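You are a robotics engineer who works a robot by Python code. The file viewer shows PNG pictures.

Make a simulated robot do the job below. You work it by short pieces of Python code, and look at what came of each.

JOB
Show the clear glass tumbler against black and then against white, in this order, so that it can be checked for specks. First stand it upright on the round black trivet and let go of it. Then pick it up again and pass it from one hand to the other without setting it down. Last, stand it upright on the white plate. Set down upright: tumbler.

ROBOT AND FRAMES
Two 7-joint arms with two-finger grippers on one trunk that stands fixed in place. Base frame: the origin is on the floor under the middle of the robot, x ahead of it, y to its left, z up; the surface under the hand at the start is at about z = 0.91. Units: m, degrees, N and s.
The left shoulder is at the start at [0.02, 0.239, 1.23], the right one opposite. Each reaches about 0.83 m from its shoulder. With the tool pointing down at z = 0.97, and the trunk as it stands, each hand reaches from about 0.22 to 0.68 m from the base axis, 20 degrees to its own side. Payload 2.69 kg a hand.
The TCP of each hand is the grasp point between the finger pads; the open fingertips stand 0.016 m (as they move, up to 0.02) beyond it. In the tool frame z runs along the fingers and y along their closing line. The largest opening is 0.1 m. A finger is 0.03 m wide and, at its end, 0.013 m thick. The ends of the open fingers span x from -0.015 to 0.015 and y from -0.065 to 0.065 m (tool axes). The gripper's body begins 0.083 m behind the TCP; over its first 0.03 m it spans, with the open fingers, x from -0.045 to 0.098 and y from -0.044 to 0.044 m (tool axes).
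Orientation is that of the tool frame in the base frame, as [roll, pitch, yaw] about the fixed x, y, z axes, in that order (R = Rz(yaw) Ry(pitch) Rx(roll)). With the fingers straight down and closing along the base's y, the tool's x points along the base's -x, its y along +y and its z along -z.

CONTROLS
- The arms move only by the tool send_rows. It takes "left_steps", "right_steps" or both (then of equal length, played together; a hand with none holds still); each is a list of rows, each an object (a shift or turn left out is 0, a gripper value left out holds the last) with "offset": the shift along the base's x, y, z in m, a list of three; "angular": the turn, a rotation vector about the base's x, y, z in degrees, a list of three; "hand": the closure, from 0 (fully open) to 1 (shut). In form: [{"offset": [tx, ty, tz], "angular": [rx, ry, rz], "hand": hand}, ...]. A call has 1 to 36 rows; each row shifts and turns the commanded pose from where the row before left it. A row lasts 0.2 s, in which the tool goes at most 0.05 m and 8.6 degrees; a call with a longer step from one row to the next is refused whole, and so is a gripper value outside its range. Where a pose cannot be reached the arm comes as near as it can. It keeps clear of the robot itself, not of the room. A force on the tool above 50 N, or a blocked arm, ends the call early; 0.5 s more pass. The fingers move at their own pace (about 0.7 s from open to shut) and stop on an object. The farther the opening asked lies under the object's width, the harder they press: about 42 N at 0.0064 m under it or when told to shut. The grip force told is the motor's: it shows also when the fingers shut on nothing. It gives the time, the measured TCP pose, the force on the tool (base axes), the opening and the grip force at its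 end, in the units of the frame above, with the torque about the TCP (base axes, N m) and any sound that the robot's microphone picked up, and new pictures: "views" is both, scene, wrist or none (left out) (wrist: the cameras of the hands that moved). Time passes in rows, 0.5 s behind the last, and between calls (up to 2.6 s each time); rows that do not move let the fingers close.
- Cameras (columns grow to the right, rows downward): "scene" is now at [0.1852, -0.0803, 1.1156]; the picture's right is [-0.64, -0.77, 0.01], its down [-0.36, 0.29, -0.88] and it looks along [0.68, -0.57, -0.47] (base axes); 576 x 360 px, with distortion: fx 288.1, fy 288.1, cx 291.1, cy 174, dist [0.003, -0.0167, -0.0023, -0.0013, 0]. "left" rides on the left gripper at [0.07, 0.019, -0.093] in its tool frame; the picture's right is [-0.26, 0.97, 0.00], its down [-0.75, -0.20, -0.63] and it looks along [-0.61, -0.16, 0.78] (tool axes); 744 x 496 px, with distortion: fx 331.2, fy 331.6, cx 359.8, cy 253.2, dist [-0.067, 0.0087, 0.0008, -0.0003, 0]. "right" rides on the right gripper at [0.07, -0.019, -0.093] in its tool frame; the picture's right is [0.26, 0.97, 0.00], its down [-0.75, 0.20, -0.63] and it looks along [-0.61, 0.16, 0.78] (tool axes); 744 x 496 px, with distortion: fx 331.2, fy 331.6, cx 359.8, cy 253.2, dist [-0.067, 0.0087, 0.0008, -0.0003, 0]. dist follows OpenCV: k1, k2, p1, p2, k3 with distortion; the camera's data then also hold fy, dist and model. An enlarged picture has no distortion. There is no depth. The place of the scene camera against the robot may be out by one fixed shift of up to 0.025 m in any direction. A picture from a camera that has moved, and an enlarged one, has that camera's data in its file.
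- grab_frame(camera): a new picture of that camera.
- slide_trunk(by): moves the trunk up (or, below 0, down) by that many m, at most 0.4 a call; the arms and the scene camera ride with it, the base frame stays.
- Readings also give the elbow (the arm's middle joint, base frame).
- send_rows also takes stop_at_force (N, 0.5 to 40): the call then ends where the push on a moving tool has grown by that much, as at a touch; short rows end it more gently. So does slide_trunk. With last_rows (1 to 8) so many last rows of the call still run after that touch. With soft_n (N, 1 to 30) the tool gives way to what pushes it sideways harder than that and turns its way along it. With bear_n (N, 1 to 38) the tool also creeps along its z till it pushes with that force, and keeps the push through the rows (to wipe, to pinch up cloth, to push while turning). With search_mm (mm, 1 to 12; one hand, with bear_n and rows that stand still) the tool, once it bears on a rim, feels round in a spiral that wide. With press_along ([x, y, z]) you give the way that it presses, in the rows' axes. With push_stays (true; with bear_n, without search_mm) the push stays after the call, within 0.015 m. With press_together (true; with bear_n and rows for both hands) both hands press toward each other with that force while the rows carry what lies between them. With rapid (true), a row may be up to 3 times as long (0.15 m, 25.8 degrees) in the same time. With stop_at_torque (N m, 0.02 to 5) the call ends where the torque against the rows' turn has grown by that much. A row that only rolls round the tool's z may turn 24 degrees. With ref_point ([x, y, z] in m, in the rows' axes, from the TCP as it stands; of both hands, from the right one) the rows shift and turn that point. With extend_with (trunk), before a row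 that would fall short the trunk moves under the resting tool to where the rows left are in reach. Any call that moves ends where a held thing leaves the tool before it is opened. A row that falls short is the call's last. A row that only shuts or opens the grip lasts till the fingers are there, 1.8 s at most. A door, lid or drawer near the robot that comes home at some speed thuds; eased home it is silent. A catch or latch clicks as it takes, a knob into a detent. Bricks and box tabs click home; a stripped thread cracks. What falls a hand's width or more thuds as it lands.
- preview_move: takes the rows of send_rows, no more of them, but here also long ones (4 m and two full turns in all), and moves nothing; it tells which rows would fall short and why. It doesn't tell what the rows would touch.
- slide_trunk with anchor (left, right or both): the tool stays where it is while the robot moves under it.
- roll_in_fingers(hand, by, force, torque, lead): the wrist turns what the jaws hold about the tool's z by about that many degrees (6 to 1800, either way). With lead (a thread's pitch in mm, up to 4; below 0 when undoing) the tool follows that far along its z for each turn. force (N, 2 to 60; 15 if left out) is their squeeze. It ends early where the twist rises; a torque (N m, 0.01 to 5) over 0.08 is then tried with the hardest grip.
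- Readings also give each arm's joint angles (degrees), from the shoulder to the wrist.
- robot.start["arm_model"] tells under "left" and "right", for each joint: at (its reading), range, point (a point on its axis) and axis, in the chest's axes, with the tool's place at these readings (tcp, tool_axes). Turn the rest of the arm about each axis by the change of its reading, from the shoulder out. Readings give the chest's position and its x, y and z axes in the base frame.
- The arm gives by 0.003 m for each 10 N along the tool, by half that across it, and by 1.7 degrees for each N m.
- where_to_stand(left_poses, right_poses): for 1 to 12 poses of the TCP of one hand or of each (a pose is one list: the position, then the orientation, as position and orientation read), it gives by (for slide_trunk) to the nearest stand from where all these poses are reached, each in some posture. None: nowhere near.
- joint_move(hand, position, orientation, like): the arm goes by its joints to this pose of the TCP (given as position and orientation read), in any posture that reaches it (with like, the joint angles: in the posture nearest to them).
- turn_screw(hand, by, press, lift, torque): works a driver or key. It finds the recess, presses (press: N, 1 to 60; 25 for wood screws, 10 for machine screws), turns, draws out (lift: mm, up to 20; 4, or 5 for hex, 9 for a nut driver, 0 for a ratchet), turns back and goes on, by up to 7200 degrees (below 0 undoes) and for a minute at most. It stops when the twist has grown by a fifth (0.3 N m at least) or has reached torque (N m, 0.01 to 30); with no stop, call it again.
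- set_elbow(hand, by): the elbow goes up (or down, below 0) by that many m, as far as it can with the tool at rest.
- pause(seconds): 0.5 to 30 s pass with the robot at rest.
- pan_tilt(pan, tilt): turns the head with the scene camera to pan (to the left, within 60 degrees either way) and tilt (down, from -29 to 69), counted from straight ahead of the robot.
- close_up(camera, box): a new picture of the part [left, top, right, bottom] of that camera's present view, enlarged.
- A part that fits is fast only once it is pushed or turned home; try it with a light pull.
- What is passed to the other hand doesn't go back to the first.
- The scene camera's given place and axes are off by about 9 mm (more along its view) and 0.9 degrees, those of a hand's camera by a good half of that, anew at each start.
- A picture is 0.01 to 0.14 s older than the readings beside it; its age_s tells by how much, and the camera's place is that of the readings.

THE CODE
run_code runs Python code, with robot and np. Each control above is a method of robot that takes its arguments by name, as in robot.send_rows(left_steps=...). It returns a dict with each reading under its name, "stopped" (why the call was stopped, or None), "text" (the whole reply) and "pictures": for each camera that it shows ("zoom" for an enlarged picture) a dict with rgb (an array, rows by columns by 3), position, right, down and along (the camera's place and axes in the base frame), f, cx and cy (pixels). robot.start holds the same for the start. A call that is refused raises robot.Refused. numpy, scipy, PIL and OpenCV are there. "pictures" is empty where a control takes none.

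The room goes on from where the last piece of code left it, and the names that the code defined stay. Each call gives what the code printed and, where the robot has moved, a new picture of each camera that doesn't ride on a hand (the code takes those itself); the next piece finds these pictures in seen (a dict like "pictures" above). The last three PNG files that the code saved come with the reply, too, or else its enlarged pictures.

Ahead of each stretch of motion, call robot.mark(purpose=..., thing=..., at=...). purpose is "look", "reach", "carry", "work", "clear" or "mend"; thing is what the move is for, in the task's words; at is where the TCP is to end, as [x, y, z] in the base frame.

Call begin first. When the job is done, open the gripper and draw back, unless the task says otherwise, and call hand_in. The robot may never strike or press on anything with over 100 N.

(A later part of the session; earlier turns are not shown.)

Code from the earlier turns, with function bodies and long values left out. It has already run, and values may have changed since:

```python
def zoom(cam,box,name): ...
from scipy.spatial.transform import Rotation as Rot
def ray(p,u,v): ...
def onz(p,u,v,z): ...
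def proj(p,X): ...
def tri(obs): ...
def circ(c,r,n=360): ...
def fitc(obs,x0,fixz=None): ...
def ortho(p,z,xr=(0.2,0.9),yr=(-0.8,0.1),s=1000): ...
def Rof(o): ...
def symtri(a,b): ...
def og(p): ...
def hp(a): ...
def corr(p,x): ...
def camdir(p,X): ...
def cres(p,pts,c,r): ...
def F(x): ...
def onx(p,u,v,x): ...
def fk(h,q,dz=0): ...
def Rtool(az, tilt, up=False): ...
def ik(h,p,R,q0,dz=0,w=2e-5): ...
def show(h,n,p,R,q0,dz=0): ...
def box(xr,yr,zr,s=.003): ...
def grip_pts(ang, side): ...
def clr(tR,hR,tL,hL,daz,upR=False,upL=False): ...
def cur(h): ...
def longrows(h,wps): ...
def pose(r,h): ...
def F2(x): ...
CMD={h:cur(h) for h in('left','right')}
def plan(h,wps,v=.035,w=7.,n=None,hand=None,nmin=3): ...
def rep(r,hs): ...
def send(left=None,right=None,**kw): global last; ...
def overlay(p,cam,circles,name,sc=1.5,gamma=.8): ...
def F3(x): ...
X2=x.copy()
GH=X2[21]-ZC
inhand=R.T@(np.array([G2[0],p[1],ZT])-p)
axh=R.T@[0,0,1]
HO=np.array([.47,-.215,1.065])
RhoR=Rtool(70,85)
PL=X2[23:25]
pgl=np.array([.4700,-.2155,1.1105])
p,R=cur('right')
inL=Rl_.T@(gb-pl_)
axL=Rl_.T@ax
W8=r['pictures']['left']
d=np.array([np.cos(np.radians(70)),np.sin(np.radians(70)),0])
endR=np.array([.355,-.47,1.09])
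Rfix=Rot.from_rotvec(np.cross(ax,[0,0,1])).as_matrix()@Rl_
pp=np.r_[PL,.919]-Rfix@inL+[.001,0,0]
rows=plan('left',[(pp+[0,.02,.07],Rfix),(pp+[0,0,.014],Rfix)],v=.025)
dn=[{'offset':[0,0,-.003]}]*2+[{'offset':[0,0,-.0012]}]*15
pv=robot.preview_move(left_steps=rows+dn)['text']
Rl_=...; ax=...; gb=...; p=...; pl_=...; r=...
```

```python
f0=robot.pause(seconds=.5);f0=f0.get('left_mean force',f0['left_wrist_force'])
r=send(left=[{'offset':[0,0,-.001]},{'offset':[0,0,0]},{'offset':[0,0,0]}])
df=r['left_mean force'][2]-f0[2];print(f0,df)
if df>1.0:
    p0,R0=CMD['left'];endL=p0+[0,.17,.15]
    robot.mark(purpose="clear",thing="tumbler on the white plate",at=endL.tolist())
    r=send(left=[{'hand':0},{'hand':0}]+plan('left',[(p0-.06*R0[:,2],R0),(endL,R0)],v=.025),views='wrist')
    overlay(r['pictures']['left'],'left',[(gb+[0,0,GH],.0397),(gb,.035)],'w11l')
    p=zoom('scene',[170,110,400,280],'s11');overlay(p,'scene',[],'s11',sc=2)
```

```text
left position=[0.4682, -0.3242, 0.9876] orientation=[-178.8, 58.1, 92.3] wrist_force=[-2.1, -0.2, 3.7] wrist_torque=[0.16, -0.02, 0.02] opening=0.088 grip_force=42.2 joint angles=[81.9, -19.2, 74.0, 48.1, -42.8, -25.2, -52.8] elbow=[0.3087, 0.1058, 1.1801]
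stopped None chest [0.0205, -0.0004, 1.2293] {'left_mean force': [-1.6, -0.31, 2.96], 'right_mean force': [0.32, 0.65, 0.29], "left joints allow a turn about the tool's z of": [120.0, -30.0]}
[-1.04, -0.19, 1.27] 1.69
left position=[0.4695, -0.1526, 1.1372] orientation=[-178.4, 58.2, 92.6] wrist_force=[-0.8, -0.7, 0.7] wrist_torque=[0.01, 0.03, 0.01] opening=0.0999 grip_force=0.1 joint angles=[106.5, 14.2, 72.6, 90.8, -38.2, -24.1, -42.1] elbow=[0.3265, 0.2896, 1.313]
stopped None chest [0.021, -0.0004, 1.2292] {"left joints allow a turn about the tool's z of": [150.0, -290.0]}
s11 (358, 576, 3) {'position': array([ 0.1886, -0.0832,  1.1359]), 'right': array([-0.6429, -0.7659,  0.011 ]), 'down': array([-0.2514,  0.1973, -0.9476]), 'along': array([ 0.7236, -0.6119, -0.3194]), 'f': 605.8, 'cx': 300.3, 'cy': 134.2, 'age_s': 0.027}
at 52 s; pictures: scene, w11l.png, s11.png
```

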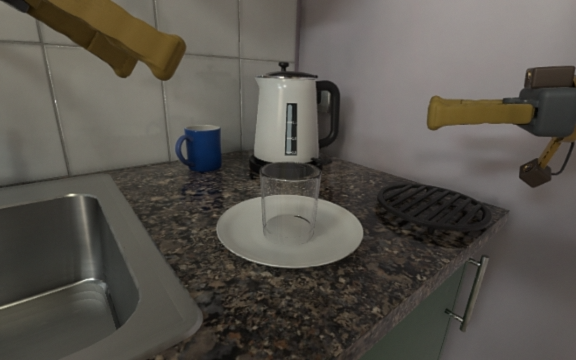

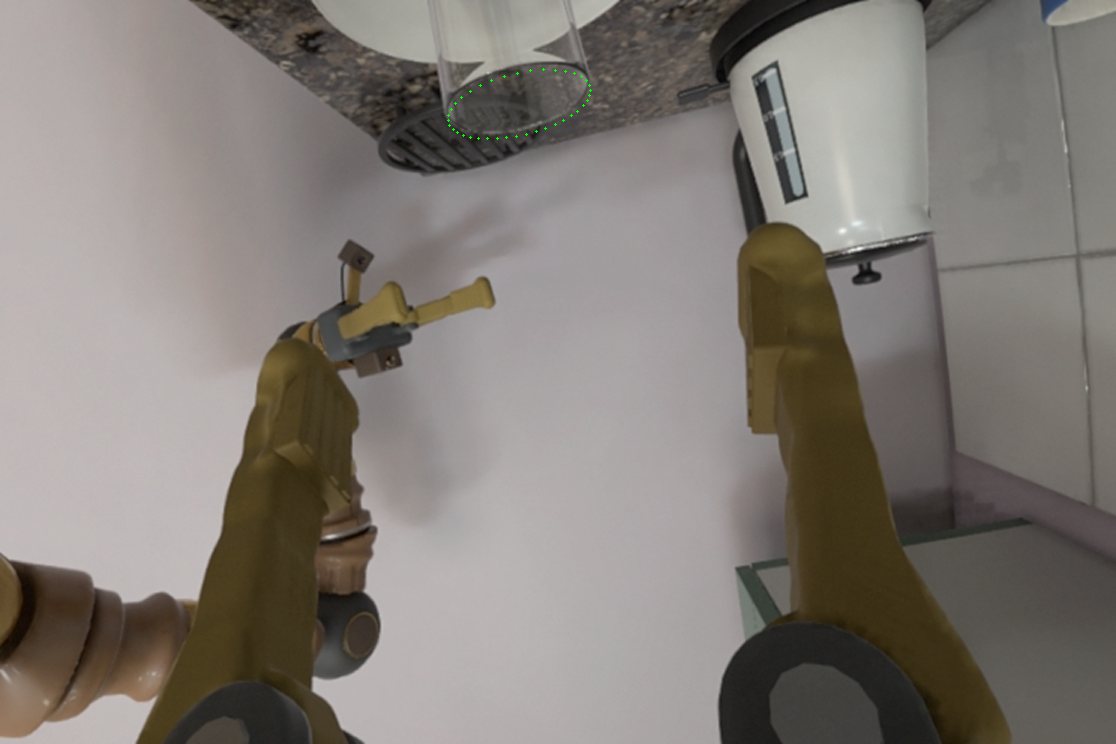

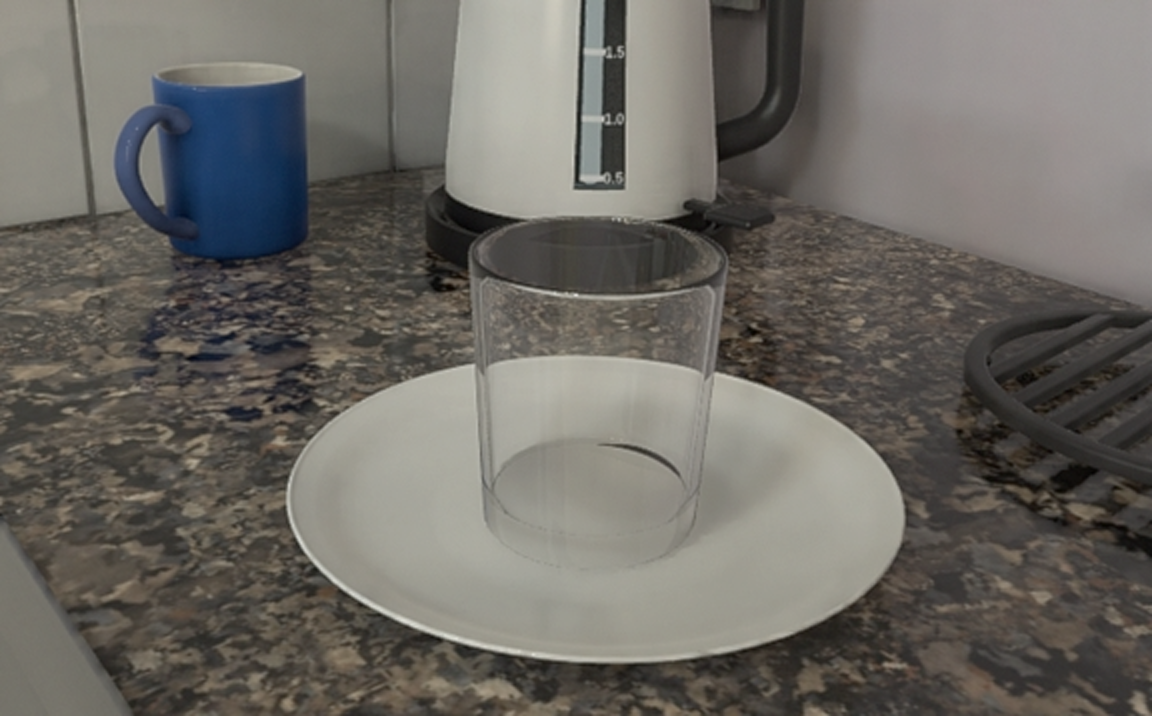

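Request:
hand_in()

```text
Handed in.
```

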